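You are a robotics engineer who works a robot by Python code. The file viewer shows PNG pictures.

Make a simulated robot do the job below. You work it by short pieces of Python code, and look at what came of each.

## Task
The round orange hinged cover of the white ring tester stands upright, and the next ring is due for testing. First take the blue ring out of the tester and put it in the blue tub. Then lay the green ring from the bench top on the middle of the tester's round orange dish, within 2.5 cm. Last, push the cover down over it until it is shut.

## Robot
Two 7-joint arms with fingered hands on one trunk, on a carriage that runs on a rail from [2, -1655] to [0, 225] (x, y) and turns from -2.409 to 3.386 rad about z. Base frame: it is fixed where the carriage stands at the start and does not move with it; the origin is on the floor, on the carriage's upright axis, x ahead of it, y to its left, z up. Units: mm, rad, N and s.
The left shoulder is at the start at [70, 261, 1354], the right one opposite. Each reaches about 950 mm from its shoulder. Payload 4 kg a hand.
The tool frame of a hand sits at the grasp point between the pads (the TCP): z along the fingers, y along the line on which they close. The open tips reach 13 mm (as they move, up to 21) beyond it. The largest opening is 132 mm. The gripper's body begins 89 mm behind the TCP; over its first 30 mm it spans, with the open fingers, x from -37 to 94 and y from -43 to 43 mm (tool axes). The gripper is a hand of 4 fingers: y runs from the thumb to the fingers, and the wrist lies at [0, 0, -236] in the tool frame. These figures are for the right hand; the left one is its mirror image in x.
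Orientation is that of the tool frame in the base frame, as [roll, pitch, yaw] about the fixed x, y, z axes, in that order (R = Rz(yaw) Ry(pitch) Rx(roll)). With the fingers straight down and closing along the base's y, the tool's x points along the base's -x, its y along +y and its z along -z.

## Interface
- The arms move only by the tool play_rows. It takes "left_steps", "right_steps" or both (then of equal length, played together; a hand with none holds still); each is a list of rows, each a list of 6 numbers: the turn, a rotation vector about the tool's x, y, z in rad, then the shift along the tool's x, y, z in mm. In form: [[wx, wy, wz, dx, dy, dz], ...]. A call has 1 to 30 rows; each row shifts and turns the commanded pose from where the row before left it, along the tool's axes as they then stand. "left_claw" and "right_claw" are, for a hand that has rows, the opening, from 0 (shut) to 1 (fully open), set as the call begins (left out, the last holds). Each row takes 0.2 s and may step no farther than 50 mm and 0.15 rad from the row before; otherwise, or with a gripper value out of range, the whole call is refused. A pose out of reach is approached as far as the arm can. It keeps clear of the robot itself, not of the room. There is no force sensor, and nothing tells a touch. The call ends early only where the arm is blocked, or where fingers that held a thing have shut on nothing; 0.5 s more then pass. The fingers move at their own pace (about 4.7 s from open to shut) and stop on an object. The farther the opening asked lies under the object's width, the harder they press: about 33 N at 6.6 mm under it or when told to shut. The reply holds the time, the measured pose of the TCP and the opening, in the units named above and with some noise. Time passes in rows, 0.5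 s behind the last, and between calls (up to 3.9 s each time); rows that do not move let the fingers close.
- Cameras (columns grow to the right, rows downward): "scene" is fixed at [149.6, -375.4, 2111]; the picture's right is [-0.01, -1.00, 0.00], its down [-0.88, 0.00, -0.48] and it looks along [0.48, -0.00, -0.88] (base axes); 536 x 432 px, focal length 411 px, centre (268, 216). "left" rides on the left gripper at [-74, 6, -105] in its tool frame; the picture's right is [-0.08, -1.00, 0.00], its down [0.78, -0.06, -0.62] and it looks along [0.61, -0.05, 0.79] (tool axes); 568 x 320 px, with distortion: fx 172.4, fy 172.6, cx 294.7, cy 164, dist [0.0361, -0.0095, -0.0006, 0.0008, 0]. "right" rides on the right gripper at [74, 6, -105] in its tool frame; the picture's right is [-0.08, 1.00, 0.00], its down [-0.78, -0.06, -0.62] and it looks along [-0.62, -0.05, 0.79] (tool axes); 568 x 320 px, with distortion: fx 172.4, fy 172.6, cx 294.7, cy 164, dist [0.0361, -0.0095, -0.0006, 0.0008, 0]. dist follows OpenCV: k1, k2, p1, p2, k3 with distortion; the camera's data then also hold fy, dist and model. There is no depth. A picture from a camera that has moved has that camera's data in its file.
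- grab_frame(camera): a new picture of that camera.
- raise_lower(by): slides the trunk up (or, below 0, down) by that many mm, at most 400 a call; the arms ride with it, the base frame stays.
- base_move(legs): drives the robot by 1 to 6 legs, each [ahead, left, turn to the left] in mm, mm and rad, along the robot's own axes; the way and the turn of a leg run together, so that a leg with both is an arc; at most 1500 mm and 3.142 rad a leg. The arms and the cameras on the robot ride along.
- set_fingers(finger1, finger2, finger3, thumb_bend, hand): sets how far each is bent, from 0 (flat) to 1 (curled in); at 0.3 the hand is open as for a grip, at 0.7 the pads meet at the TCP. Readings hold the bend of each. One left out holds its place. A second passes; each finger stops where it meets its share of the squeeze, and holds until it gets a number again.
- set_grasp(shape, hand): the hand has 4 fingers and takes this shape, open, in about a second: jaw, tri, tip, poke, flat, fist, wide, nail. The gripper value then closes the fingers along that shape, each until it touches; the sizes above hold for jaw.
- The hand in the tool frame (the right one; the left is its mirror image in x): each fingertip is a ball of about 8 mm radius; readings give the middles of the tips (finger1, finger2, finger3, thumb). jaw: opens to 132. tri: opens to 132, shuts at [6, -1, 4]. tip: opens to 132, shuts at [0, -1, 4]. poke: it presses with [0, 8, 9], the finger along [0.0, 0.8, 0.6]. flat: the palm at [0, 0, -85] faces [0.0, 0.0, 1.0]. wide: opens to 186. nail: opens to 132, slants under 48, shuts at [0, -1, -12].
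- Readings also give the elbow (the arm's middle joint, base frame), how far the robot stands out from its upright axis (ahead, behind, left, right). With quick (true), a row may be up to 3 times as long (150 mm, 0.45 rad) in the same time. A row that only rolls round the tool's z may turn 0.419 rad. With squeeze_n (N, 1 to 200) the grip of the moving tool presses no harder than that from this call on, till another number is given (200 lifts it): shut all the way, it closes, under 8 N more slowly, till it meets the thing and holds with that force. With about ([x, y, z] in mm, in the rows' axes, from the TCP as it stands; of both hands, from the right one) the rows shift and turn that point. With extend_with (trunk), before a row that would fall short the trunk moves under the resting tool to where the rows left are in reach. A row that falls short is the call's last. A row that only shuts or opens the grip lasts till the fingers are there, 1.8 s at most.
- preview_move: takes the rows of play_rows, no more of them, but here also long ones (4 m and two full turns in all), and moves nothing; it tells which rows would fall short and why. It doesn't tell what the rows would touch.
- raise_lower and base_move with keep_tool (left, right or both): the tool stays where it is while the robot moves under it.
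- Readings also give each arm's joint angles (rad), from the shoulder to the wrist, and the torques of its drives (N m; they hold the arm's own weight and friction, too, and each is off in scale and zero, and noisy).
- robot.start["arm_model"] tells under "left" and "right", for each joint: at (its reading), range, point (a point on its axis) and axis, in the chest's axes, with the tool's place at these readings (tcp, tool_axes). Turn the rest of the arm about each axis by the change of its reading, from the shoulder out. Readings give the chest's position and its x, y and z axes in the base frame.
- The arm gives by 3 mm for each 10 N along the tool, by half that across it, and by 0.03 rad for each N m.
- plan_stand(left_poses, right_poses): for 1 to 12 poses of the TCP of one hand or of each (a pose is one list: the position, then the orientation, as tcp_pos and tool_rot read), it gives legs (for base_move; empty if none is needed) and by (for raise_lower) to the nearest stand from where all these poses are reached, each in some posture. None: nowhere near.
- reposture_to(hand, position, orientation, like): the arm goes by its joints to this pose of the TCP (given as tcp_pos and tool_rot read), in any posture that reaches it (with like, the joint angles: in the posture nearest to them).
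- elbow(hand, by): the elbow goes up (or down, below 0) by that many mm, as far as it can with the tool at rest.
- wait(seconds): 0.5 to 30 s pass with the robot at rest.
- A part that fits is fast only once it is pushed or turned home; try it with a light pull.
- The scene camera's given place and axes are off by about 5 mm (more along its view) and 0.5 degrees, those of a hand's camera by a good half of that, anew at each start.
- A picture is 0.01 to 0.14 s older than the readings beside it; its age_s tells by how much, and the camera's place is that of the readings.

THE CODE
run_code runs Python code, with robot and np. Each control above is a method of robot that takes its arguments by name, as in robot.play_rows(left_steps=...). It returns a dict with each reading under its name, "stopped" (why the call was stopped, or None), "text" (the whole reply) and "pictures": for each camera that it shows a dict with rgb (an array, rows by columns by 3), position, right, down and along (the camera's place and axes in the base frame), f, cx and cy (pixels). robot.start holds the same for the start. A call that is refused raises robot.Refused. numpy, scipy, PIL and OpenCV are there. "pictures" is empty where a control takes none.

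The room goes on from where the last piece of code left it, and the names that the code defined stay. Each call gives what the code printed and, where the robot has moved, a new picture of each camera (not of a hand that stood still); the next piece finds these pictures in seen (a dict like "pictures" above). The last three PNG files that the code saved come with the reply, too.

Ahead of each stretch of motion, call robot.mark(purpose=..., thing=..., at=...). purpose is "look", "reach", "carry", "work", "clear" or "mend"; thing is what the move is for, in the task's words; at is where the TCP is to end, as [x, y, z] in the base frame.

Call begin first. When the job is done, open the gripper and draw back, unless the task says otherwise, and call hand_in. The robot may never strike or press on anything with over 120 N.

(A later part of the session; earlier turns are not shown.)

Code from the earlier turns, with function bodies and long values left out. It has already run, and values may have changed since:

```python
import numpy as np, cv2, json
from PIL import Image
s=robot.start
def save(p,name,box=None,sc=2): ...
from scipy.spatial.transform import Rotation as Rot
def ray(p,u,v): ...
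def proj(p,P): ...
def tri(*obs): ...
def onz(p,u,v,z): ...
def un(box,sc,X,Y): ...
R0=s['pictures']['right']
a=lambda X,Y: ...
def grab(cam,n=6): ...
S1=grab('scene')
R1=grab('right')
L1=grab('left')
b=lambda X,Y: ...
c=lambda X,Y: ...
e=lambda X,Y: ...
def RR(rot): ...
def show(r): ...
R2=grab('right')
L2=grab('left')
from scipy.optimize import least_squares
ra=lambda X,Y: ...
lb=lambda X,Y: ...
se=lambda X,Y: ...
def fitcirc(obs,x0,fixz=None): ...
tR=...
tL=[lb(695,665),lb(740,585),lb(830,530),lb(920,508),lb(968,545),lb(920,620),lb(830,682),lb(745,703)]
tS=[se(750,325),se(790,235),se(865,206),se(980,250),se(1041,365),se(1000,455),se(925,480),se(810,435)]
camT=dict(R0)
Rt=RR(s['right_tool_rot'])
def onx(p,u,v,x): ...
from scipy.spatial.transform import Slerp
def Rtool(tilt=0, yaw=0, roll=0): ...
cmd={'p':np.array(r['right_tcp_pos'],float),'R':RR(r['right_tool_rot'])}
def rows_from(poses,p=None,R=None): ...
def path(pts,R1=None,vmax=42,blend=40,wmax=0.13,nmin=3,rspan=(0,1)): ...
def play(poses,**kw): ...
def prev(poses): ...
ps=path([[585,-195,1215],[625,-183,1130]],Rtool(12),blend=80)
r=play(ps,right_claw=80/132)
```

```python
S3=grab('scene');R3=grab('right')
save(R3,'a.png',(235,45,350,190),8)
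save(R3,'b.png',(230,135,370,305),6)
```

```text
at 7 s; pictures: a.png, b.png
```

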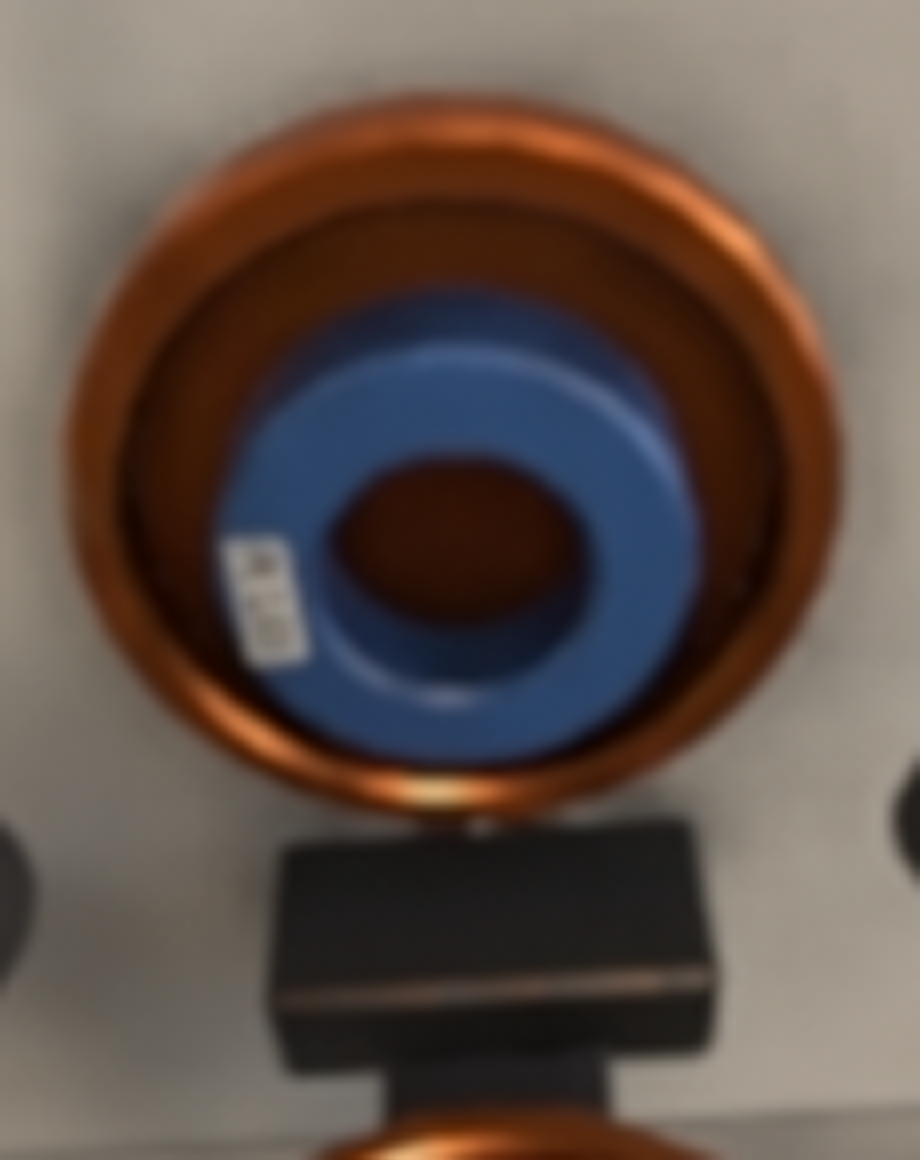

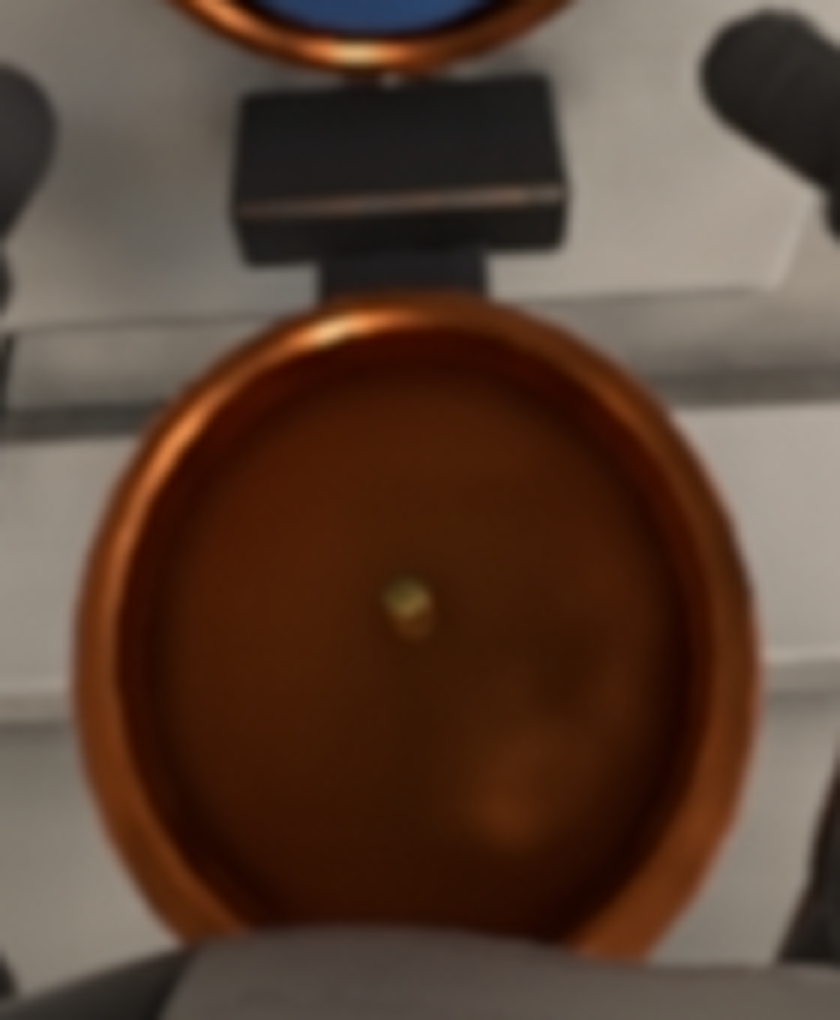

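```python
V={'S':(S1,'s'),'R1':(R1,'r'),'R2':(R2,'r'),'R3':(R3,'r'),'L1':(L1,'l'),'L2':(L2,'l')}
def mk(n,box,sc): return lambda X,Y:(n,)+un(box,sc,X,Y)
sA=mk('S',(0,0),2.5);sB=mk('S',(165,160),10);sB7=mk('S',(140,150),7);sE=mk('S',(320,240),8)
r1c=mk('R1',(120,90),4);r1b=mk('R1',(305,160),10);r1f=mk('R1',(0,0),2.5)
r2a=mk('R2',(20,0),6);r2c=mk('R2',(0,180),2.5);l2=mk('L2',(400,60),8);l1=mk('L1',(400,0),6)
r3a=mk('R3',(235,45),8);r3b=mk('R3',(230,135),6)
F={
'blabel':[sB(442,835),r1b(225,240),r3a(266,602)],
'hL':[sB(128,105),r1b(524,962),r2c(764,168)],
'hR':[sB(406,105),r1b(290,965),r2c(705,158)],
'pin':[sB(298,487),r1b(353,595),r3b(407,600),r2c(752,69)],
'blkBL':[sB(243,658),r1b(384,322),r3a(692,822)],
'blkBR':[sB(503,657),r1b(183,332),r3a(282,848)],
'blkTL':[sB(222,594),r1b(398,398),r3a(714,975)],
'blkTR':[sB(492,594),r1b(190,408),r3a(272,1002)],
'tBL':[sB7(186,320),r1c(962,472),r3b(772,288)],
'tBR':[sA(752,487),r1c(574,490)],
'glabel':[r2a(806,607),l2(797,218),sE(421,152)],
'y1label':[r2a(1054,247),l2(172,492),sE(167,706),l1(416,343)],
'y2label':[r2a(815,148),l2(296,573),sE(429,700),l1(590,352)],
'clothFR':[r2a(466,708),sA(1063,548),('R3',9,154)],
'clothFL':[sA(874,572),r1c(441,381)],
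'clothBL':[sA(850,491),r1c(484,448)],
'corner':[l2(420,832),sA(1161,885),r1f(273,263),l1(858,517)],
'cupb':[sA(932,279),r2c(86,334)],
}
def adj(p,m,w=None):
    A=np.stack([p['right'],p['down'],p['along']],1)
    U,_,Vt=np.linalg.svd(A);A=U@Vt
    q=dict(p);t=m if w is None else m+w
    q['position']=p['position']+A@t[3:];B=A@Rot.from_rotvec(t[:3]).as_matrix()
    q['right'],q['down'],q['along']=B.T
    return q
def bundle():
    global M,VA,PT
    vs=list(V);fs=list(F)
    x0=np.r_[np.zeros(18+6*len(vs)),np.concatenate([tri(*[(V[n][0],u,v) for n,u,v in F[f]])[0] for f in fs])]
    sig=np.r_[[.006]*3,4,4,7,[.004]*3,2,2,3,[.004]*3,2,2,3,np.tile([.0015]*3+[.7]*3,len(vs))]
    def unp(x):
        M=dict(zip('srl',x[:18].reshape(3,6)))
        VA={n:adj(V[n][0],M[V[n][1]],x[18+6*i:24+6*i]) for i,n in enumerate(vs)}
        return M,VA,dict(zip(fs,x[len(sig):].reshape(-1,3)))
    def f(x):
        M,VA,PT=unp(x);out=[x[:len(sig)]/sig]
        for k in fs:
            for n,u,v in F[k]: out.append((proj(VA[n],PT[k])[0]-[u,v])/0.5)
        return np.concatenate(out)
    res=least_squares(f,x0,loss='soft_l1',f_scale=1.5,x_scale=np.r_[sig,np.ones(3*len(fs))])
    M,VA,PT=unp(res.x);C=np.sqrt(np.diag(np.linalg.inv(res.jac.T@res.jac)))[len(sig):].reshape(-1,3)
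    for k in M:print(k,M[k].round(4))
    for i,k in enumerate(fs):print(k,PT[k].round(1),C[i].round(1),[round(float(np.linalg.norm(proj(VA[n],PT[k])[0]-[u,v])),1) for n,u,v in F[k]])
bundle()
A_=lambda o:(VA[o[0]],o[1],o[2])
zt=PT['blabel'][2]
outer=[r3a(215,545),r3a(265,415),r3a(455,340),r3a(620,395),r3a(700,540),r3a(620,705),r3a(440,762),r3a(290,710)]
inner=[r3a(325,560),r3a(370,475),r3a(460,452),r3a(560,490),r3a(595,570),r3a(550,660),r3a(450,697),r3a(355,650)]
print('outer',fitcirc([A_(o) for o in outer],[648,-183,zt,34],zt),'inner',fitcirc([A_(o) for o in inner],[648,-183,zt,19],zt))
for z in(1024,1027,1030,1033,1036):
    print(z,'ring foot',onz(*A_(r3a(455,285)),z),'hole foot',onz(*A_(r3a(455,630)),z),'dish floor',fitcirc([A_(o) for o in[r3a(120,480),r3a(200,300),r3a(450,200),r3a(690,290),r3a(785,470)]],[648,-183,z,50],z))
for z in (1036,1040):print('rim',fitcirc([A_(o) for o in[r3a(65,470),r3a(160,700),r3a(440,820),r3a(720,710),r3a(843,460),r3a(790,270)]],[648,-183,z,55],z))
```

```text
s [ 7.0000e-04  1.3000e-03 -1.1000e-03  4.2400e-02 -2.1190e+00  1.1987e+00]
r [-2.6000e-03  2.2000e-03  5.0000e-04  6.4590e-01 -1.1600e-01  1.1358e+00]
l [-2.600e-03  5.000e-04  1.500e-03  6.943e-01  8.306e-01  8.744e-01]
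blabel [ 648.4 -211.9 1050.5] [3.  2.  4.3] [0.4, 0.1, 0.2]
hL [ 762.9 -148.1 1247.7] [3.9 2.4 3.6] [0.1, 0.3, 0.3]
hR [ 762.9 -218.9 1247.7] [3.8 2.2 3.5] [0.2, 0.3, 0.2]
pin [ 699.9 -184.5 1163. ] [2.8 1.9 2.6] [0.4, 0.5, 0.1, 0.5]
blkBL [ 716.1 -145.6 1032.5] [4.7 2.2 5.4] [0.1, 0.0, 0.1]
blkBR [ 715.7 -223.  1032.9] [3.5 2.1 4.1] [0.0, 0.1, 0.0]
blkTL [ 719.  -145.8 1067.1] [4.2 2.1 4.3] [0.1, 0.6, 0.1]
blkTR [ 719.4 -223.3 1066.8] [3.4 2.1 3.6] [0.2, 0.4, 0.2]
tBL [ 822.7  -66.7 1029.9] [4.6 2.7 4.3] [0.2, 0.7, 0.4]
tBR [ 827.  -481.5 1025. ] [5.4 3.  6.6] [0.2, 0.3]
glabel [ 656.5 -707.9  916.7] [3.7 4.4 6.7] [0.1, 0.1, 0.1]
y1label [ 440.4 -589.3  916.2] [2.4 3.5 6.2] [0.4, 0.4, 0.4, 0.1]
y2label [ 442.4 -683.5  917.2] [2.5 4.2 6.3] [0.1, 0.2, 0.1, 0.2]
clothFR [ 806.6 -907.6  898.1] [3.  4.2 4.5] [0.4, 0.3, 0.1]
clothFL [ 773.  -650.6  897.1] [5.7 4.3 8.7] [0.1, 0.2]
clothBL [ 897.2 -630.1  899.7] [6.7 4.2 8.8] [0.1, 0.2]
corner [ 371.1 -940.   892.2] [2.8 6.2 6.9] [0.3, 0.1, 0.3, 0.1]
cupb [ 804.2 -615.2 1415.3] [3.5 3.  2.7] [0.2, 0.1]
outer (array([ 646.8, -184.4, 1050.5,   34.3]), np.float64(0.3)) inner (array([ 647.1, -184.1, 1049.3,   19.7]), np.float64(0.54))
1024 ring foot [ 618. -182. 1024.] hole foot [ 675.1 -186.7 1024. ] dish floor (array([ 659.7, -185.5, 1024. ,   52.8]), np.float64(0.12))
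1027 ring foot [ 616.6 -181.9 1027. ] hole foot [ 672.8 -186.5 1027. ] dish floor (array([ 657.7, -185.4, 1026.4,   51.9]), np.float64(0.11))
1030 ring foot [ 615.3 -181.8 1030. ] hole foot [ 670.6 -186.4 1030. ] dish floor (array([ 655.7, -185.2, -202.7,   51.1]), np.float64(0.11))
1033 ring foot [ 613.9 -181.7 1033. ] hole foot [ 668.3 -186.2 1033. ] dish floor (array([  653.7,  -185.1, -2669.3,    50.3]), np.float64(0.11))
1036 ring foot [ 612.6 -181.6 1036. ] hole foot [ 666.1 -186.  1036. ] dish floor (array([ 651.7, -185. , 1035.9,   49.5]), np.float64(0.11))
rim (array([ 649.7, -184.9, -200.8,   57.4]), np.float64(0.96))
rim (array([ 647.1, -184.7, 1037.8,   56.1]), np.float64(0.94))
at 7 s; pictures: none, as the robot has not moved
```

```python
def overlay(p,name,box,sc,pts=(),circles=(),balls=()):
    im=cv2.resize(p['rgb'][box[1]:box[3],box[0]:box[2]],None,fx=sc,fy=sc,interpolation=cv2.INTER_CUBIC).copy()
    T=lambda uv:((uv-box[:2]+.5)*sc-.5).round().astype(np.int32)
    th=np.linspace(0,2*np.pi,60)
    for P in pts: cv2.drawMarker(im,tuple(int(x) for x in T(proj(p,P))[0]),(255,255,0),cv2.MARKER_CROSS,14,1)
    for C,rad in circles:
        cv2.polylines(im,[T(proj(p,np.array(C)+rad*np.c_[np.cos(th),np.sin(th),0*th]))],True,(0,255,0),1)
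    for C,rad in balls:
        d=C-p['position'];u=np.cross(d,[0.1,0.3,1]);u/=np.linalg.norm(u);v=np.cross(d,u);v/=np.linalg.norm(v)
        cv2.polylines(im,[T(proj(p,C+rad*(np.outer(np.cos(th),u)+np.outer(np.sin(th),v))))],True,(255,0,255),1)
    Image.fromarray(im).save(name)
def tips(r): return np.array(r['right_tcp_pos'])+np.array(r['right_fingertips'])@RR(r['right_tool_rot']).T
print(tips(r))
overlay(VA['R3'],'a.png',(190,50,400,200),6,circles=[([647,-184.3,1050.5],34.3),([647,-184.3,1034],34.3),([648,-184.7,1038],56.5)],balls=[(t,8) for t in tips(r)])
```

```text
[[ 601.01052127  -82.57699984 1135.38879916]
 [ 626.60190254 -134.3889393  1126.69891225]
 [ 644.56450689  -83.06392118 1144.52297914]
 [ 626.02695905 -232.79350263 1128.20269242]]
at 7 s; pictures: a.png
```

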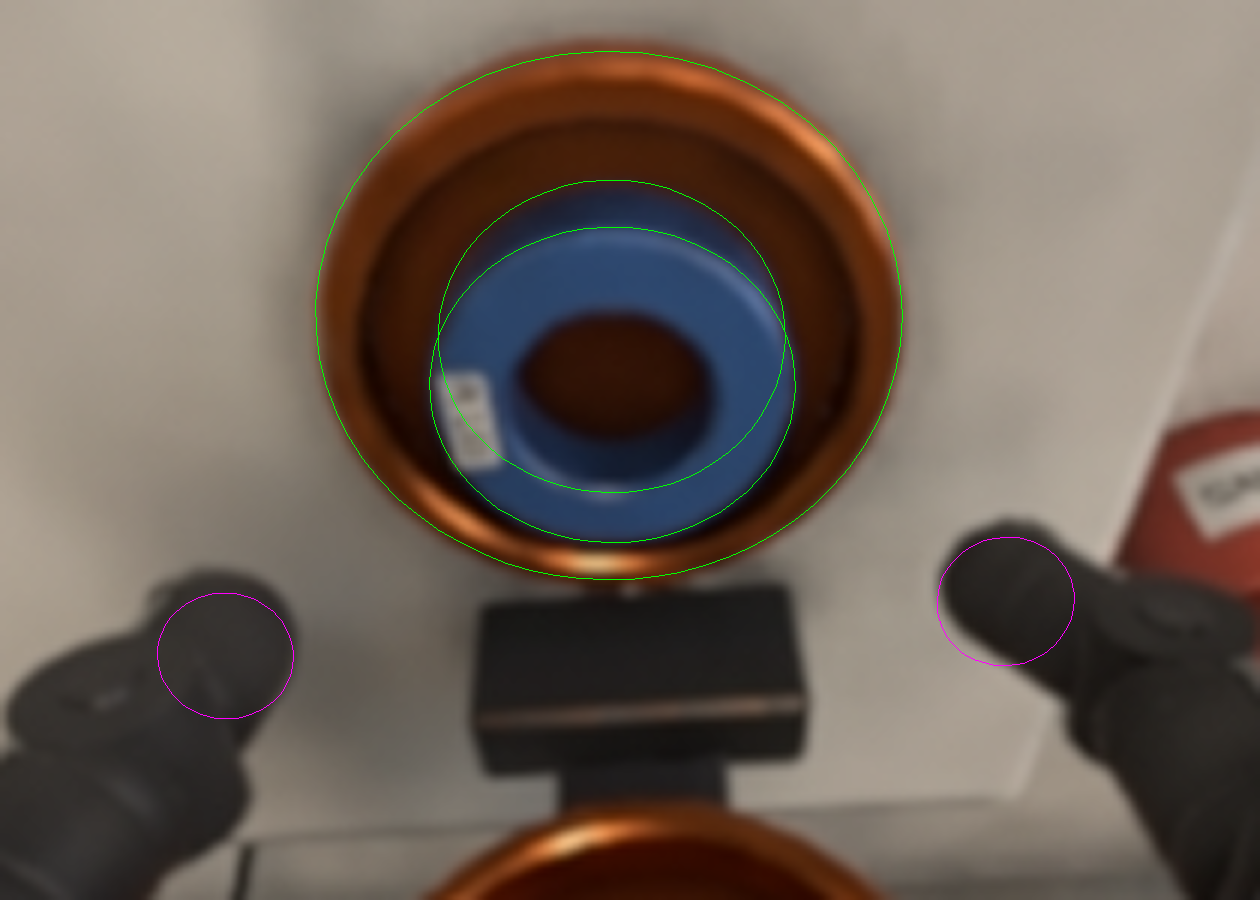

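```python
cmd['p']=cmd['p']+np.array([0,0.8,0.5])
MID=np.array([-0.3,-1.5,3.7])
def tcp_for(mid,R): return np.array(mid,float)-R@MID
tg=tcp_for([647.5,-184.3,1048],Rtool(12))
robot.mark(purpose='reach',thing='blue ring',at=tg.tolist())
r=play(path([[643,tg[1],1080],tg],vmax=25),right_claw=77/132)
R4=grab('right');V['R4']=(R4,'r')
overlay(adj(R4,M['r']),'a.png',(190,80,400,260),6,circles=[([647,-184.3,1050.5],34.3),([648,-184.7,1038],56.5)],balls=[(t,8) for t in tips(r)],pts=[PT[k] for k in('blabel','blkBL','blkBR','blkTL','blkTR')])
```

```text
stopped None
time_s 8.5
right_tcp_pos [646.8, -179.7, 1056.0]
right_tool_rot [3.137, 0.211, -3.136]
right_finger_gap 76.7
right_bend [0.03, 0.47, 0.03, 0.47]
right_fingertips [[22.9, 100.7, -10.1], [0.5, 45.2, 5.0], [-22.9, 99.4, -9.8], [0.4, -48.2, 3.0]]
right_joint angles [-1.045, 2.562, 0.565, 1.663, -1.344, 0.826, 2.869]
right_joint torques [16.81, 2.83, 5.26, -1.42, 0.29, 0.09, 0.14]
right_elbow [524.4, -433.8, 1492.8]
left_tcp_pos [377.6, -26.9, 1474.5]
robot x, y, heading [2.1, -182.5, 0.453]
chest position [-0.3, -183.9, 1354.1]
rows 6 err [0.4 3.1 4.4] [ 0.0045 -0.0015  0.0066]
at 8 s; pictures: scene, right, a.png
```

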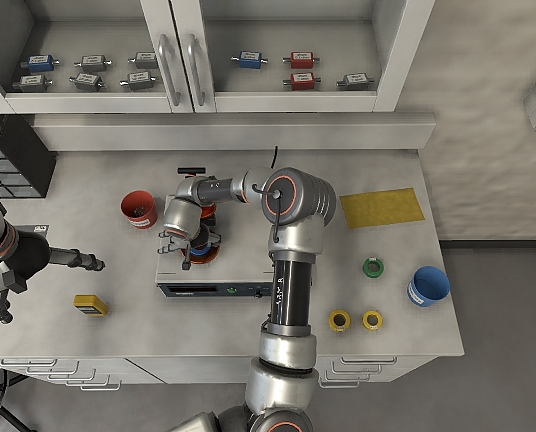

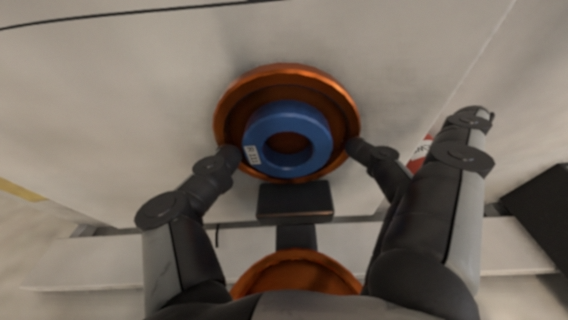

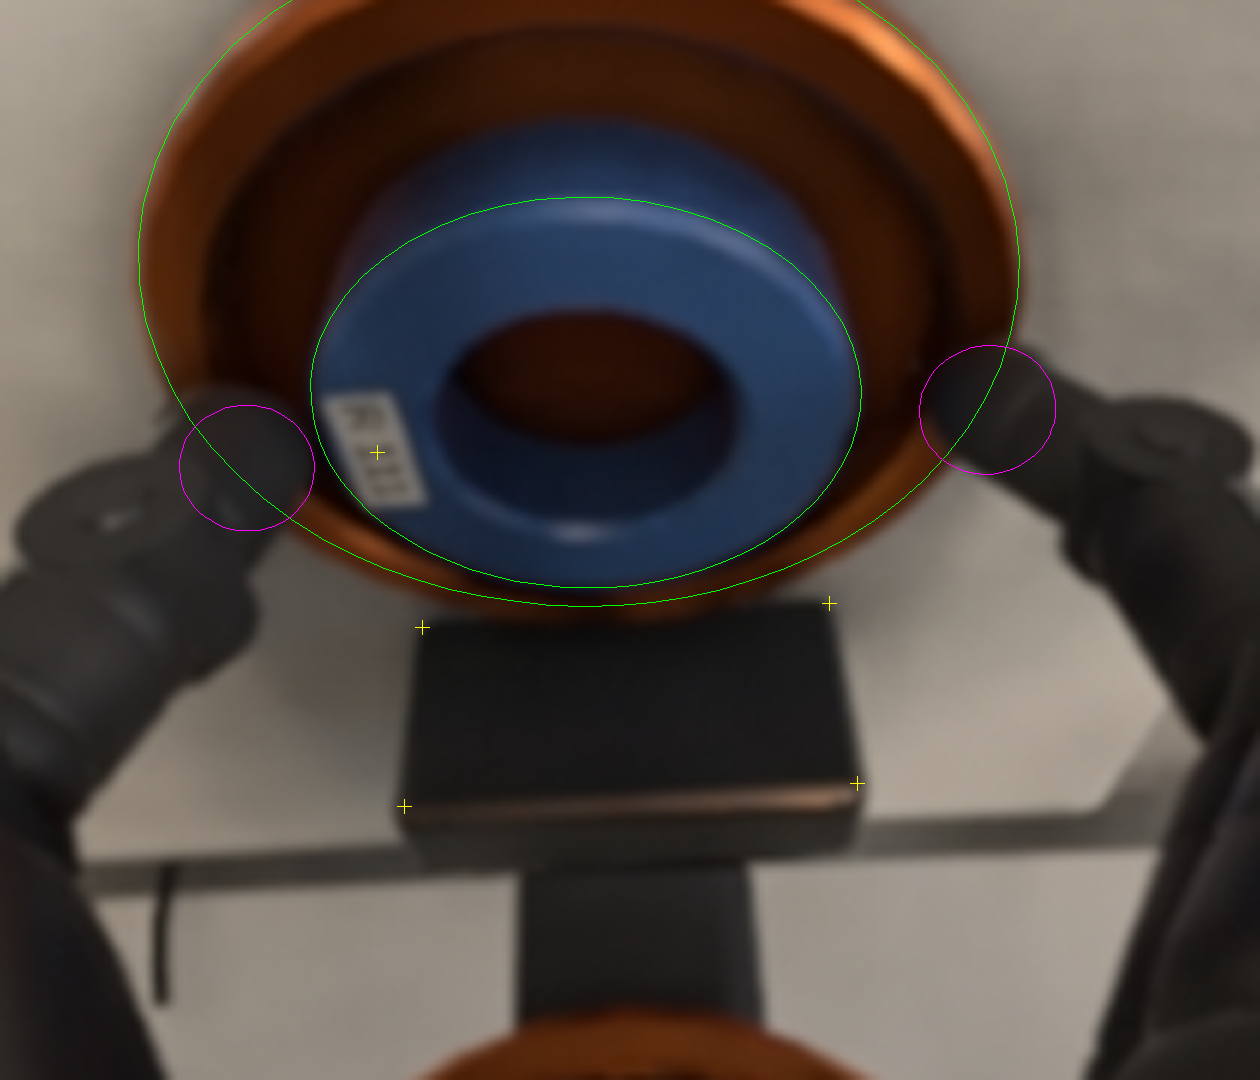

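```python
print(r['text'])
AM=s['arm_model']['right']
def fk(q,chestp,chestR):
    pts=np.array(AM['point'],float);ax=np.array(AM['axis'],float);ax/=np.linalg.norm(ax,axis=1)[:,None]
    Rm=np.eye(3);t=np.zeros(3);P=[];A=[]
    for i in range(7):
        P.append(Rm@pts[i]+t);A.append(Rm@ax[i])
        Ri=Rot.from_rotvec(ax[i]*(q[i]-AM['at'][i])).as_matrix()
        t=t+Rm@(pts[i]-Ri@pts[i]);Rm=Rm@Ri
    tcp=Rm@np.array(AM['tcp'])+t;TR=Rm@np.array(AM['tool_axes']).T
    return np.array(P)@chestR.T+chestp,np.array(A)@chestR.T,chestR@tcp+chestp,chestR@TR
CP=np.array([0,-183.4,1354.3]);CR=np.array(r['chest axes']).T
for q in([-0.888,2.513,0.607,1.761,-1.292,0.958,2.866],r['right_joint angles']):
    P,A,t,TR=fk(q,CP,CR)
    J=np.cross(A,t-P)/1000
    print(t.round(1));print(J.T.round(3))
    w=t-236*TR[:,2];h=t-140*TR[:,2]
    print(' hand grav',(np.cross(A,h-P)[:,2]/1000).round(3),' wrist',(np.cross(A,w-P)[:,2]/1000).round(3),' elbow',(np.cross(A,P[3]-P)[:2,2]/1000).round(3))
r4=mk('R4',(190,80),6)
F['blabel'].append(r4(376,452));F['blkBL'].append(r4(830,600));F['blkBR'].append(r4(420,624));F['blkTL'].append(r4(863,793));F['blkTR'].append(r4(398,816));F['tBL'].append(r4(1100,810))
bundle()
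```

```text
time_s: 8.5
left_tcp_pos: [377.6, -26.9, 1474.5]
left_tool_rot: [-3.138, 0.002, -2.688]
left_finger_gap: 131.9
left_shape: jaw
left_bend: [0.3, 0.3, 0.3, 0.3]
left_fingertips: [[-23.4, 74.6, 4.6], [-0.4, 74.5, 5.5], [23.2, 73.8, 5.0], [0.4, -75.4, 3.8]]
left_joint angles: [2.353, 0.152, -1.655, 1.311, -0.826, 1.794, -0.358]
left_joint torques: [12.81, 6.29, 9.74, -4.24, 1.24, 0.18, 0.02]
left_elbow: [177.1, 221.5, 1615.3]
right_tcp_pos: [646.8, -179.7, 1056.0]
right_tool_rot: [3.137, 0.211, -3.136]
right_finger_gap: 76.7
right_shape: tip
right_bend: [0.03, 0.47, 0.03, 0.47]
right_fingertips: [[22.9, 100.7, -10.1], [0.5, 45.2, 5.0], [-22.9, 99.4, -9.8], [0.4, -48.2, 3.0]]
right_joint angles: [-1.045, 2.562, 0.565, 1.663, -1.344, 0.826, 2.869]
right_joint torques: [16.81, 2.83, 5.26, -1.42, 0.29, 0.09, 0.14]
right_elbow: [524.4, -433.8, 1492.8]
right joints allow a turn about the tool's z of: [0.0, -5.934]
trunk travel left (down, up): [-832.0, 108.0]
robot x, y, heading: [2.1, -182.5, 0.453]
stands out: [656.0, 844.0, 609.0, 1566.0]
chest position: [-0.3, -183.9, 1354.1]
chest axes: [[0.8992, 0.4375, 0.0011], [-0.4375, 0.8992, -0.0005], [-0.0012, 0.0, 1.0]]
[ 625.6 -182.7 1131. ]
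[[ 0.201 -0.097 -0.048 -0.448 -0.183 -0.062  0.   ]
 [ 0.098  0.221  0.413 -0.017  0.088 -0.228  0.   ]
 [ 0.493  0.007  0.282 -0.153  0.015 -0.014  0.   ]]
 hand grav [ 0.466 -0.     0.274 -0.136  0.038 -0.006  0.   ]  wrist [ 0.448 -0.006  0.269 -0.123  0.054 -0.     0.   ]  elbow [0.258 0.129]
[ 647.9 -181.  1055.9]
[[ 0.268 -0.113 -0.034 -0.477 -0.163 -0.061  0.   ]
 [ 0.131  0.272  0.464  0.004  0.088 -0.228  0.   ]
 [ 0.514  0.01   0.267 -0.135  0.014 -0.014  0.   ]]
 hand grav [ 0.487  0.004  0.261 -0.115  0.035 -0.006  0.   ]  wrist [ 0.469 -0.     0.257 -0.101  0.049 -0.     0.   ]  elbow [0.291 0.095]
s [ 5.0000e-04  1.0000e-03 -1.7000e-03 -5.2900e-02 -1.9250e+00  2.3488e+00]
r [-2.2000e-03  2.8000e-03  6.0000e-04  6.3120e-01  1.3440e-01  1.2491e+00]
l [-2.600e-03  4.000e-04  1.300e-03  6.738e-01  8.173e-01  1.018e+00]
blabel [ 647.9 -211.7 1051.3] [2.5 1.9 3.1] [0.3, 0.0, 0.1, 0.0]
hL [ 761.6 -148.2 1248.3] [3.7 2.3 3.4] [0.1, 0.3, 0.3]
hR [ 761.7 -218.8 1248.3] [3.7 2.2 3.3] [0.2, 0.3, 0.2]
pin [ 699.  -184.4 1163.6] [2.7 1.9 2.5] [0.4, 0.5, 0.1, 0.5]
blkBL [ 716.2 -145.4 1032.1] [3.5 1.9 3.5] [0.2, 0.1, 0.2, 0.1]
blkBR [ 715.3 -223.  1032.8] [2.9 2.  3.1] [0.1, 0.1, 0.3, 0.2]
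blkTL [ 715.8 -146.  1070.3] [3.  1.9 2.8] [0.2, 0.7, 0.2, 0.2]
blkTR [ 716.5 -223.  1069.8] [2.7 2.  2.7] [0.2, 0.5, 0.5, 0.2]
tBL [ 820.6  -67.2 1031.7] [3.6 2.3 3.1] [0.3, 0.7, 0.5, 0.1]
tBR [ 825.9 -480.7 1025.7] [5.2 2.8 6.3] [0.2, 0.3]
glabel [ 656.2 -707.   917.2] [3.6 4.3 6.6] [0.1, 0.1, 0.1]
y1label [ 440.3 -588.8  916.5] [2.4 3.5 6.2] [0.4, 0.4, 0.4, 0.1]
y2label [ 442.4 -682.8  917.5] [2.5 4.1 6.3] [0.1, 0.2, 0.1, 0.2]
clothFR [ 806.3 -906.4  898.3] [2.9 4.  4.2] [0.4, 0.3, 0.1]
clothFL [ 772.2 -649.6  897.8] [5.6 4.1 8.5] [0.1, 0.2]
clothBL [ 896.2 -629.   900.4] [6.6 4.  8.5] [0.1, 0.2]
corner [ 371.2 -939.   892.6] [2.7 6.  6.8] [0.3, 0.2, 0.3, 0.1]
cupb [ 803.4 -614.3 1415.1] [3.4 2.9 2.6] [0.2, 0.1]
at 8 s; pictures: none, as the robot has not moved
```

```python
def hold(n=1): return [(cmd['p'].copy(),cmd['R'].copy())]*n
r=play(hold(1),right_claw=0,squeeze_n=20)
print(tips(r).round(1))
R5=grab('right')
overlay(adj(R5,M['r']),'a.png',(190,80,400,260),6,balls=[(t,8) for t in tips(r)])
```

```text
stopped None
time_s 10.4
right_tcp_pos [646.3, -182.3, 1055.5]
right_tool_rot [-3.136, 0.215, -3.141]
right_finger_gap 59.8
right_bend [0.14, 0.54, 0.14, 0.5]
right_fingertips [[23.2, 89.7, -3.2], [-0.1, 35.0, 3.3], [-23.4, 90.1, -3.4], [0.0, -42.1, 2.9]]
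right_joint angles [-1.045, 2.571, 0.56, 1.662, -1.347, 0.831, 2.882]
right_joint torques [17.0, 3.3, 6.97, -1.38, 0.61, -1.0, 0.17]
right_elbow [522.4, -428.1, 1492.6]
left_tcp_pos [376.9, -27.1, 1474.5]
robot x, y, heading [2.1, -182.5, 0.453]
chest position [-0.4, -184.4, 1354.0]
rows 1 err [-0.1  0.5  3.9] [-0.0055 -0.0056 -0.0006]
[[ 623.   -92.6 1053.2]
 [ 647.1 -147.3 1052.1]
 [ 668.5  -92.2 1063.3]
 [ 646.9 -224.4 1052.9]]
at 10 s; pictures: scene, right, a.png
```

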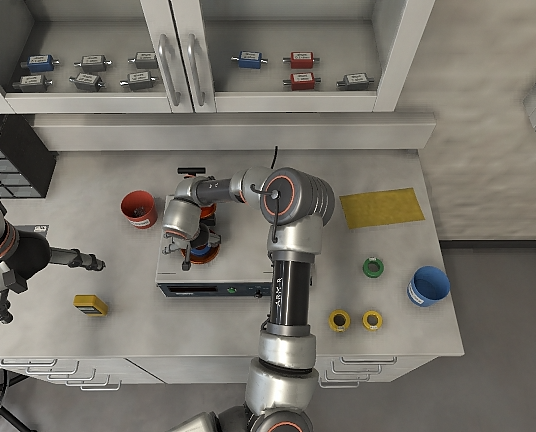

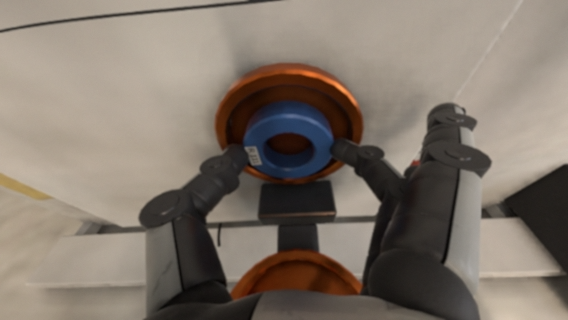

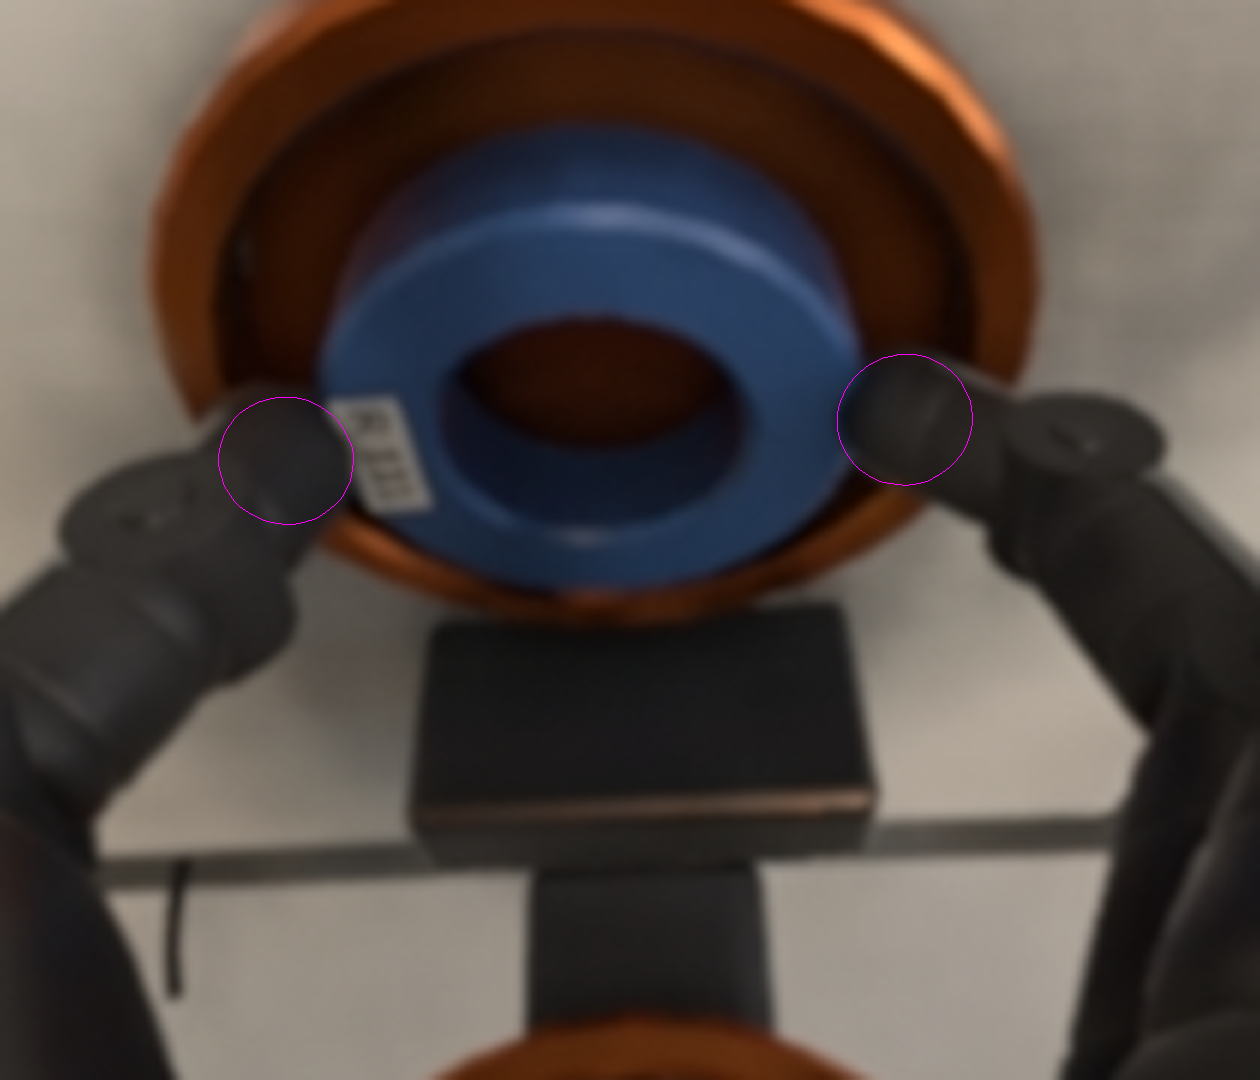

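```python
tg=cmd['p']+[-2,0,20]
robot.mark(purpose='carry',thing='blue ring',at=tg.tolist())
r=play(path([tg],vmax=8))
print(tips(r).round(1))
R6=grab('right')
overlay(adj(R6,M['r']),'a.png',(190,80,400,260),6,balls=[(t,8) for t in tips(r)])
```

```text
stopped None
time_s 11.9
right_tcp_pos [645.5, -182.0, 1072.2]
right_tool_rot [3.141, 0.211, 3.141]
right_finger_gap 48.2
right_bend [0.23, 0.57, 0.23, 0.55]
right_fingertips [[23.1, 82.4, 2.1], [-0.5, 29.8, 3.9], [-22.7, 81.8, 1.2], [0.9, -34.7, 2.8]]
right_joint angles [-1.014, 2.548, 0.581, 1.679, -1.337, 0.866, 2.871]
right_joint torques [21.64, 3.47, 9.85, -2.94, 0.67, -0.22, 0.06]
right_elbow [517.4, -437.6, 1500.1]
left_tcp_pos [380.1, -26.9, 1473.5]
robot x, y, heading [2.1, -182.5, 0.453]
chest position [0.9, -183.6, 1353.4]
rows 5 err [1.1 0.8 0.6] [ 0.0006 -0.0016 -0.0005]
[[ 623.4  -99.6 1065.4]
 [ 646.8 -152.2 1068.5]
 [ 668.  -100.2 1075.8]
 [ 645.2 -216.7 1069.3]]
at 12 s; pictures: scene, right, a.png
```

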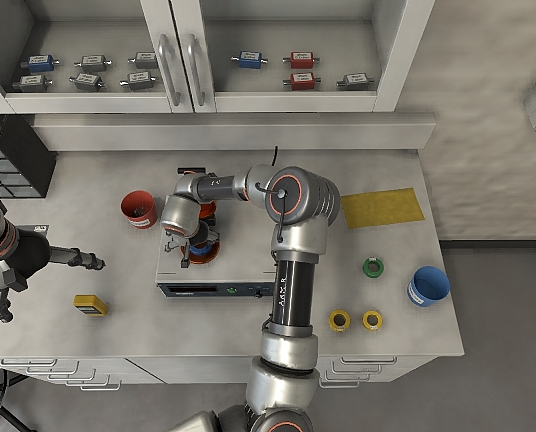

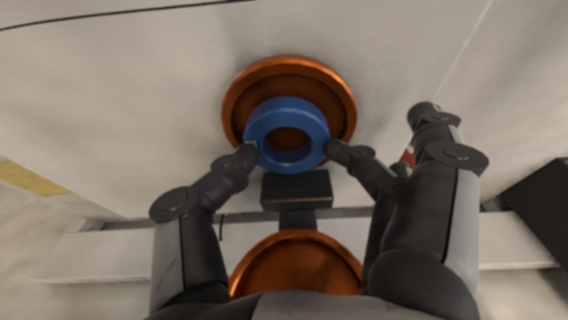

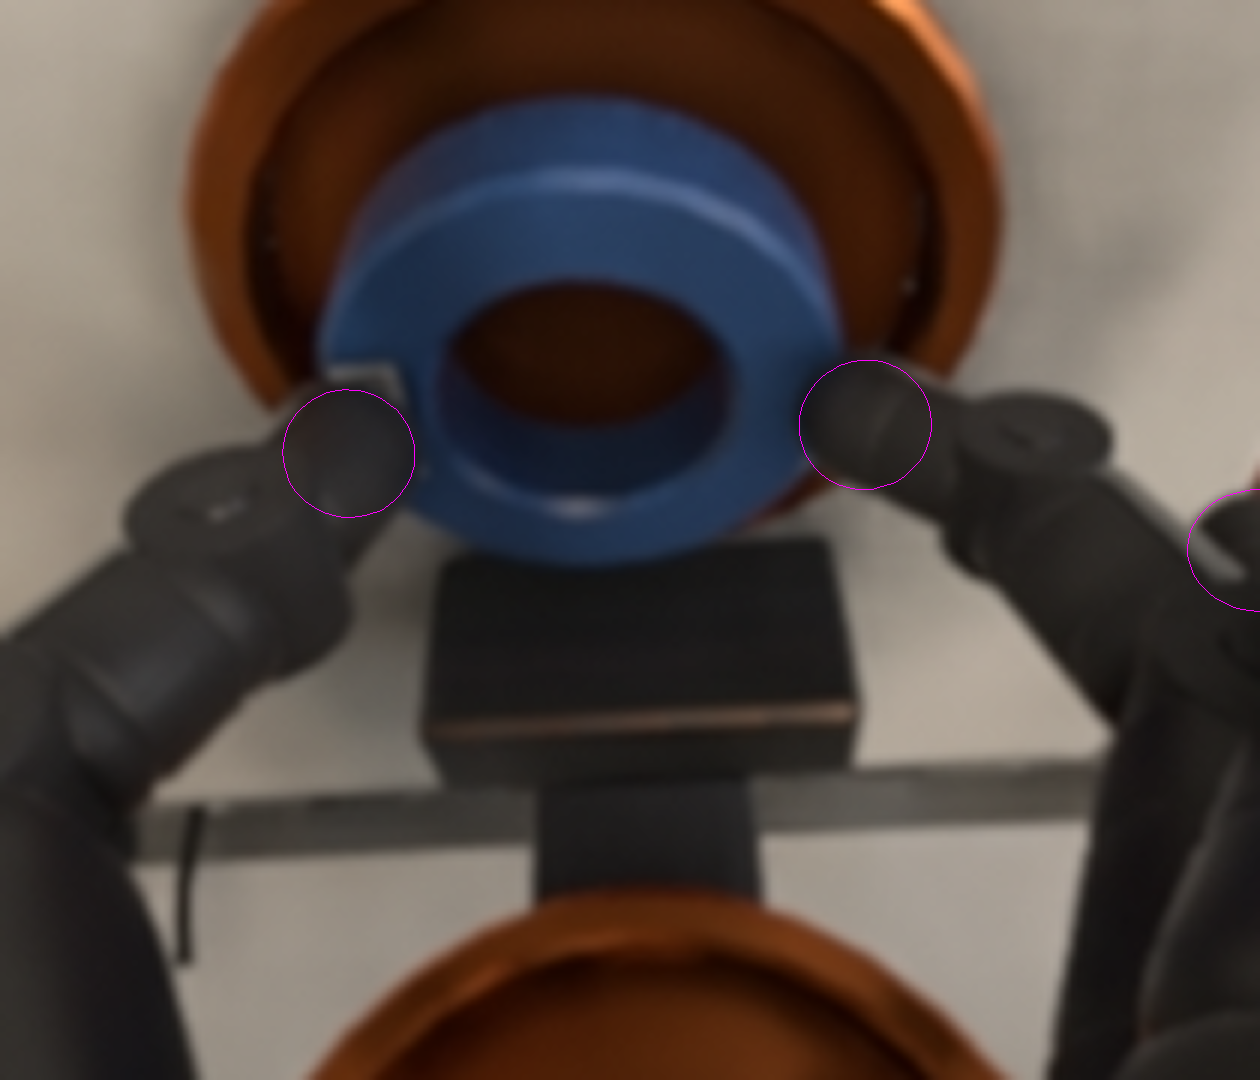

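```python
r6=lambda X,Y:(adj(R6,M['r']),)+un((190,80),6,X,Y)
r5=lambda X,Y:(adj(R5,M['r']),)+un((190,80),6,X,Y)
r4_=lambda X,Y:(VA['R4'],)+un((190,80),6,X,Y)
for z in(1051,1055,1060,1065):
    print(z,fitcirc([r6(320,355),r6(400,225),r6(585,168),r6(760,220),r6(842,350),r6(750,520),r6(585,567),r6(440,525)],[647,-184,z,34],z)[0][[0,1,3]],
      fitcirc([r5(320,390),r5(410,255),r5(590,200),r5(770,250),r5(865,380),r5(780,535),r5(590,592),r5(420,540)],[647,-184,z,34],z)[0][[0,1,3]])
R6b=grab('right',1)
save(R6b,'a.png',(190,80,400,260),6)
save(seen['right'],'b.png',(190,80,400,260),6)
im=R6['rgb'].astype(float);im=(255*(im/255)**0.5).astype(np.uint8)
save(im,'c.png',(200,120,390,210),7)
```

```text
1051 [ 657.5 -188.3   37.8] [ 647.6 -185.4   33.7]
1055 [ 653.5 -187.8   36.4] [ 643.4 -184.9   32.2]
1060 [ 648.6 -187.2   34.7] [ 638.2 -184.4   30.4]
1065 [ 643.7 -186.6   32.9] [ 632.9 -183.8   28.5]
at 12 s; pictures: a.png, b.png, c.png
```

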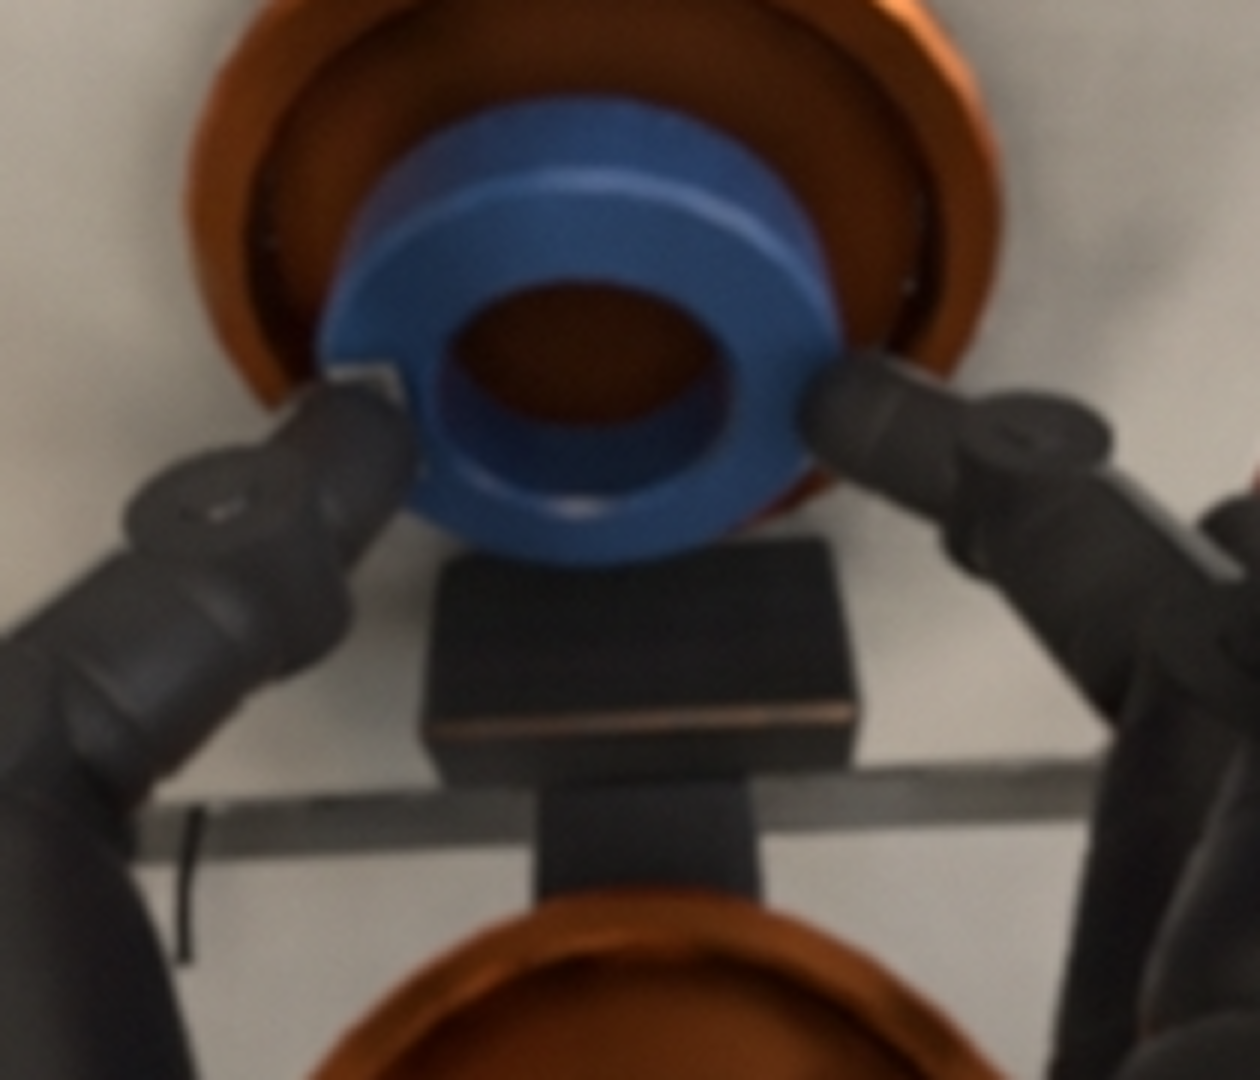

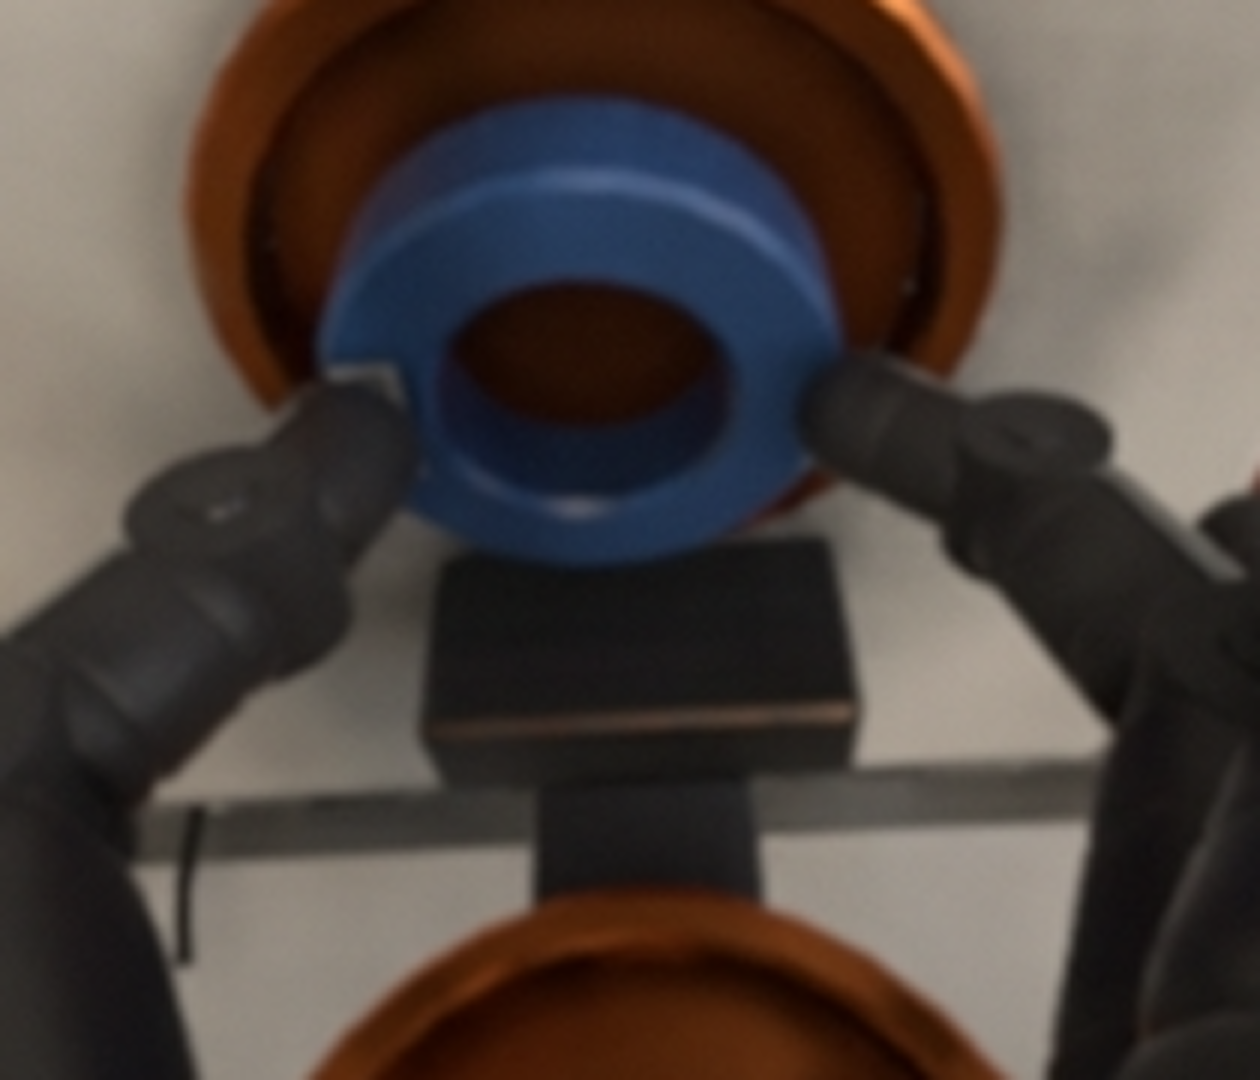

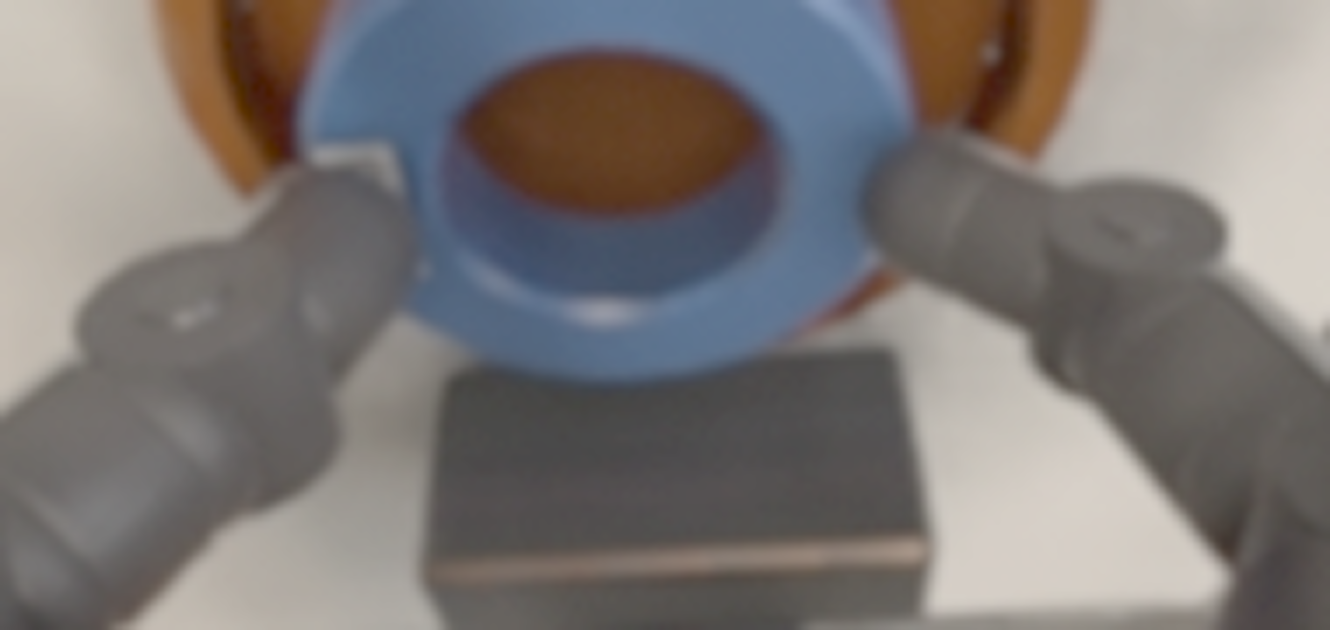

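```python
tg=cmd['p']+[1.5,-7.5,-11.5]
robot.mark(purpose='mend',thing='blue ring',at=tg.tolist())
r=play(path([tg],vmax=8))
p0=cmd['p'].copy()
r=play([(p0+[0,0,0.5],cmd['R']),(p0+[0,1,3],cmd['R']),(p0+[0,4,7],cmd['R'])],right_claw=58/132)
print(tips(r).round(1))
R7=grab('right')
overlay(adj(R7,M['r']),'a.png',(190,60,400,240),6,balls=[(t,8) for t in tips(r)],circles=[([647.7,-194.4,1051],33.8),([647.7,-194.4,1051],19)])
```

```text
stopped None
time_s 12.9
right_tcp_pos [647.6, -188.5, 1061.9]
right_tool_rot [3.138, 0.212, 3.139]
right_finger_gap 48.4
right_bend [0.26, 0.57, 0.26, 0.54]
right_fingertips [[22.9, 77.6, 3.9], [-0.1, 29.7, 5.6], [-22.6, 77.6, 3.6], [0.9, -34.7, 2.8]]
right_joint angles [-1.025, 2.538, 0.567, 1.682, -1.354, 0.843, 2.875]
right_joint torques [19.62, 2.89, 7.92, -2.35, 0.67, 0.14, 0.05]
right_elbow [517.9, -437.1, 1493.3]
left_tcp_pos [378.0, -26.1, 1473.3]
robot x, y, heading [2.1, -182.5, 0.453]
chest position [-0.8, -182.7, 1353.7]
rows 3 err [1.7 1.8 1.8] [ 0.0035 -0.0026 -0.0018]
stopped None
time_s 14.6
right_tcp_pos [645.5, -183.3, 1066.3]
right_tool_rot [-3.141, 0.213, 3.138]
right_finger_gap 59.0
right_bend [0.01, 0.52, 0.01, 0.52]
right_fingertips [[22.4, 101.7, -11.8], [-0.1, 36.2, 5.3], [-22.9, 102.0, -12.4], [-0.3, -39.8, 3.8]]
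right_joint angles [-1.019, 2.548, 0.571, 1.679, -1.342, 0.855, 2.875]
right_joint torques [21.1, 3.5, 8.86, -2.48, 0.62, -0.26, 0.09]
right_elbow [515.4, -438.7, 1497.6]
left_tcp_pos [378.3, -26.0, 1473.2]
robot x, y, heading [2.1, -182.5, 0.453]
chest position [-0.5, -182.6, 1353.6]
rows 3 err [-0.4  3.  -0.8] [-0.0006 -0.0036 -0.0037]
[[ 621.5  -81.5 1073. ]
 [ 646.9 -147.1 1061.1]
 [ 665.6  -81.4 1083.2]
 [ 646.4 -223.1 1062.7]]
at 15 s; pictures: scene, right, a.png
```

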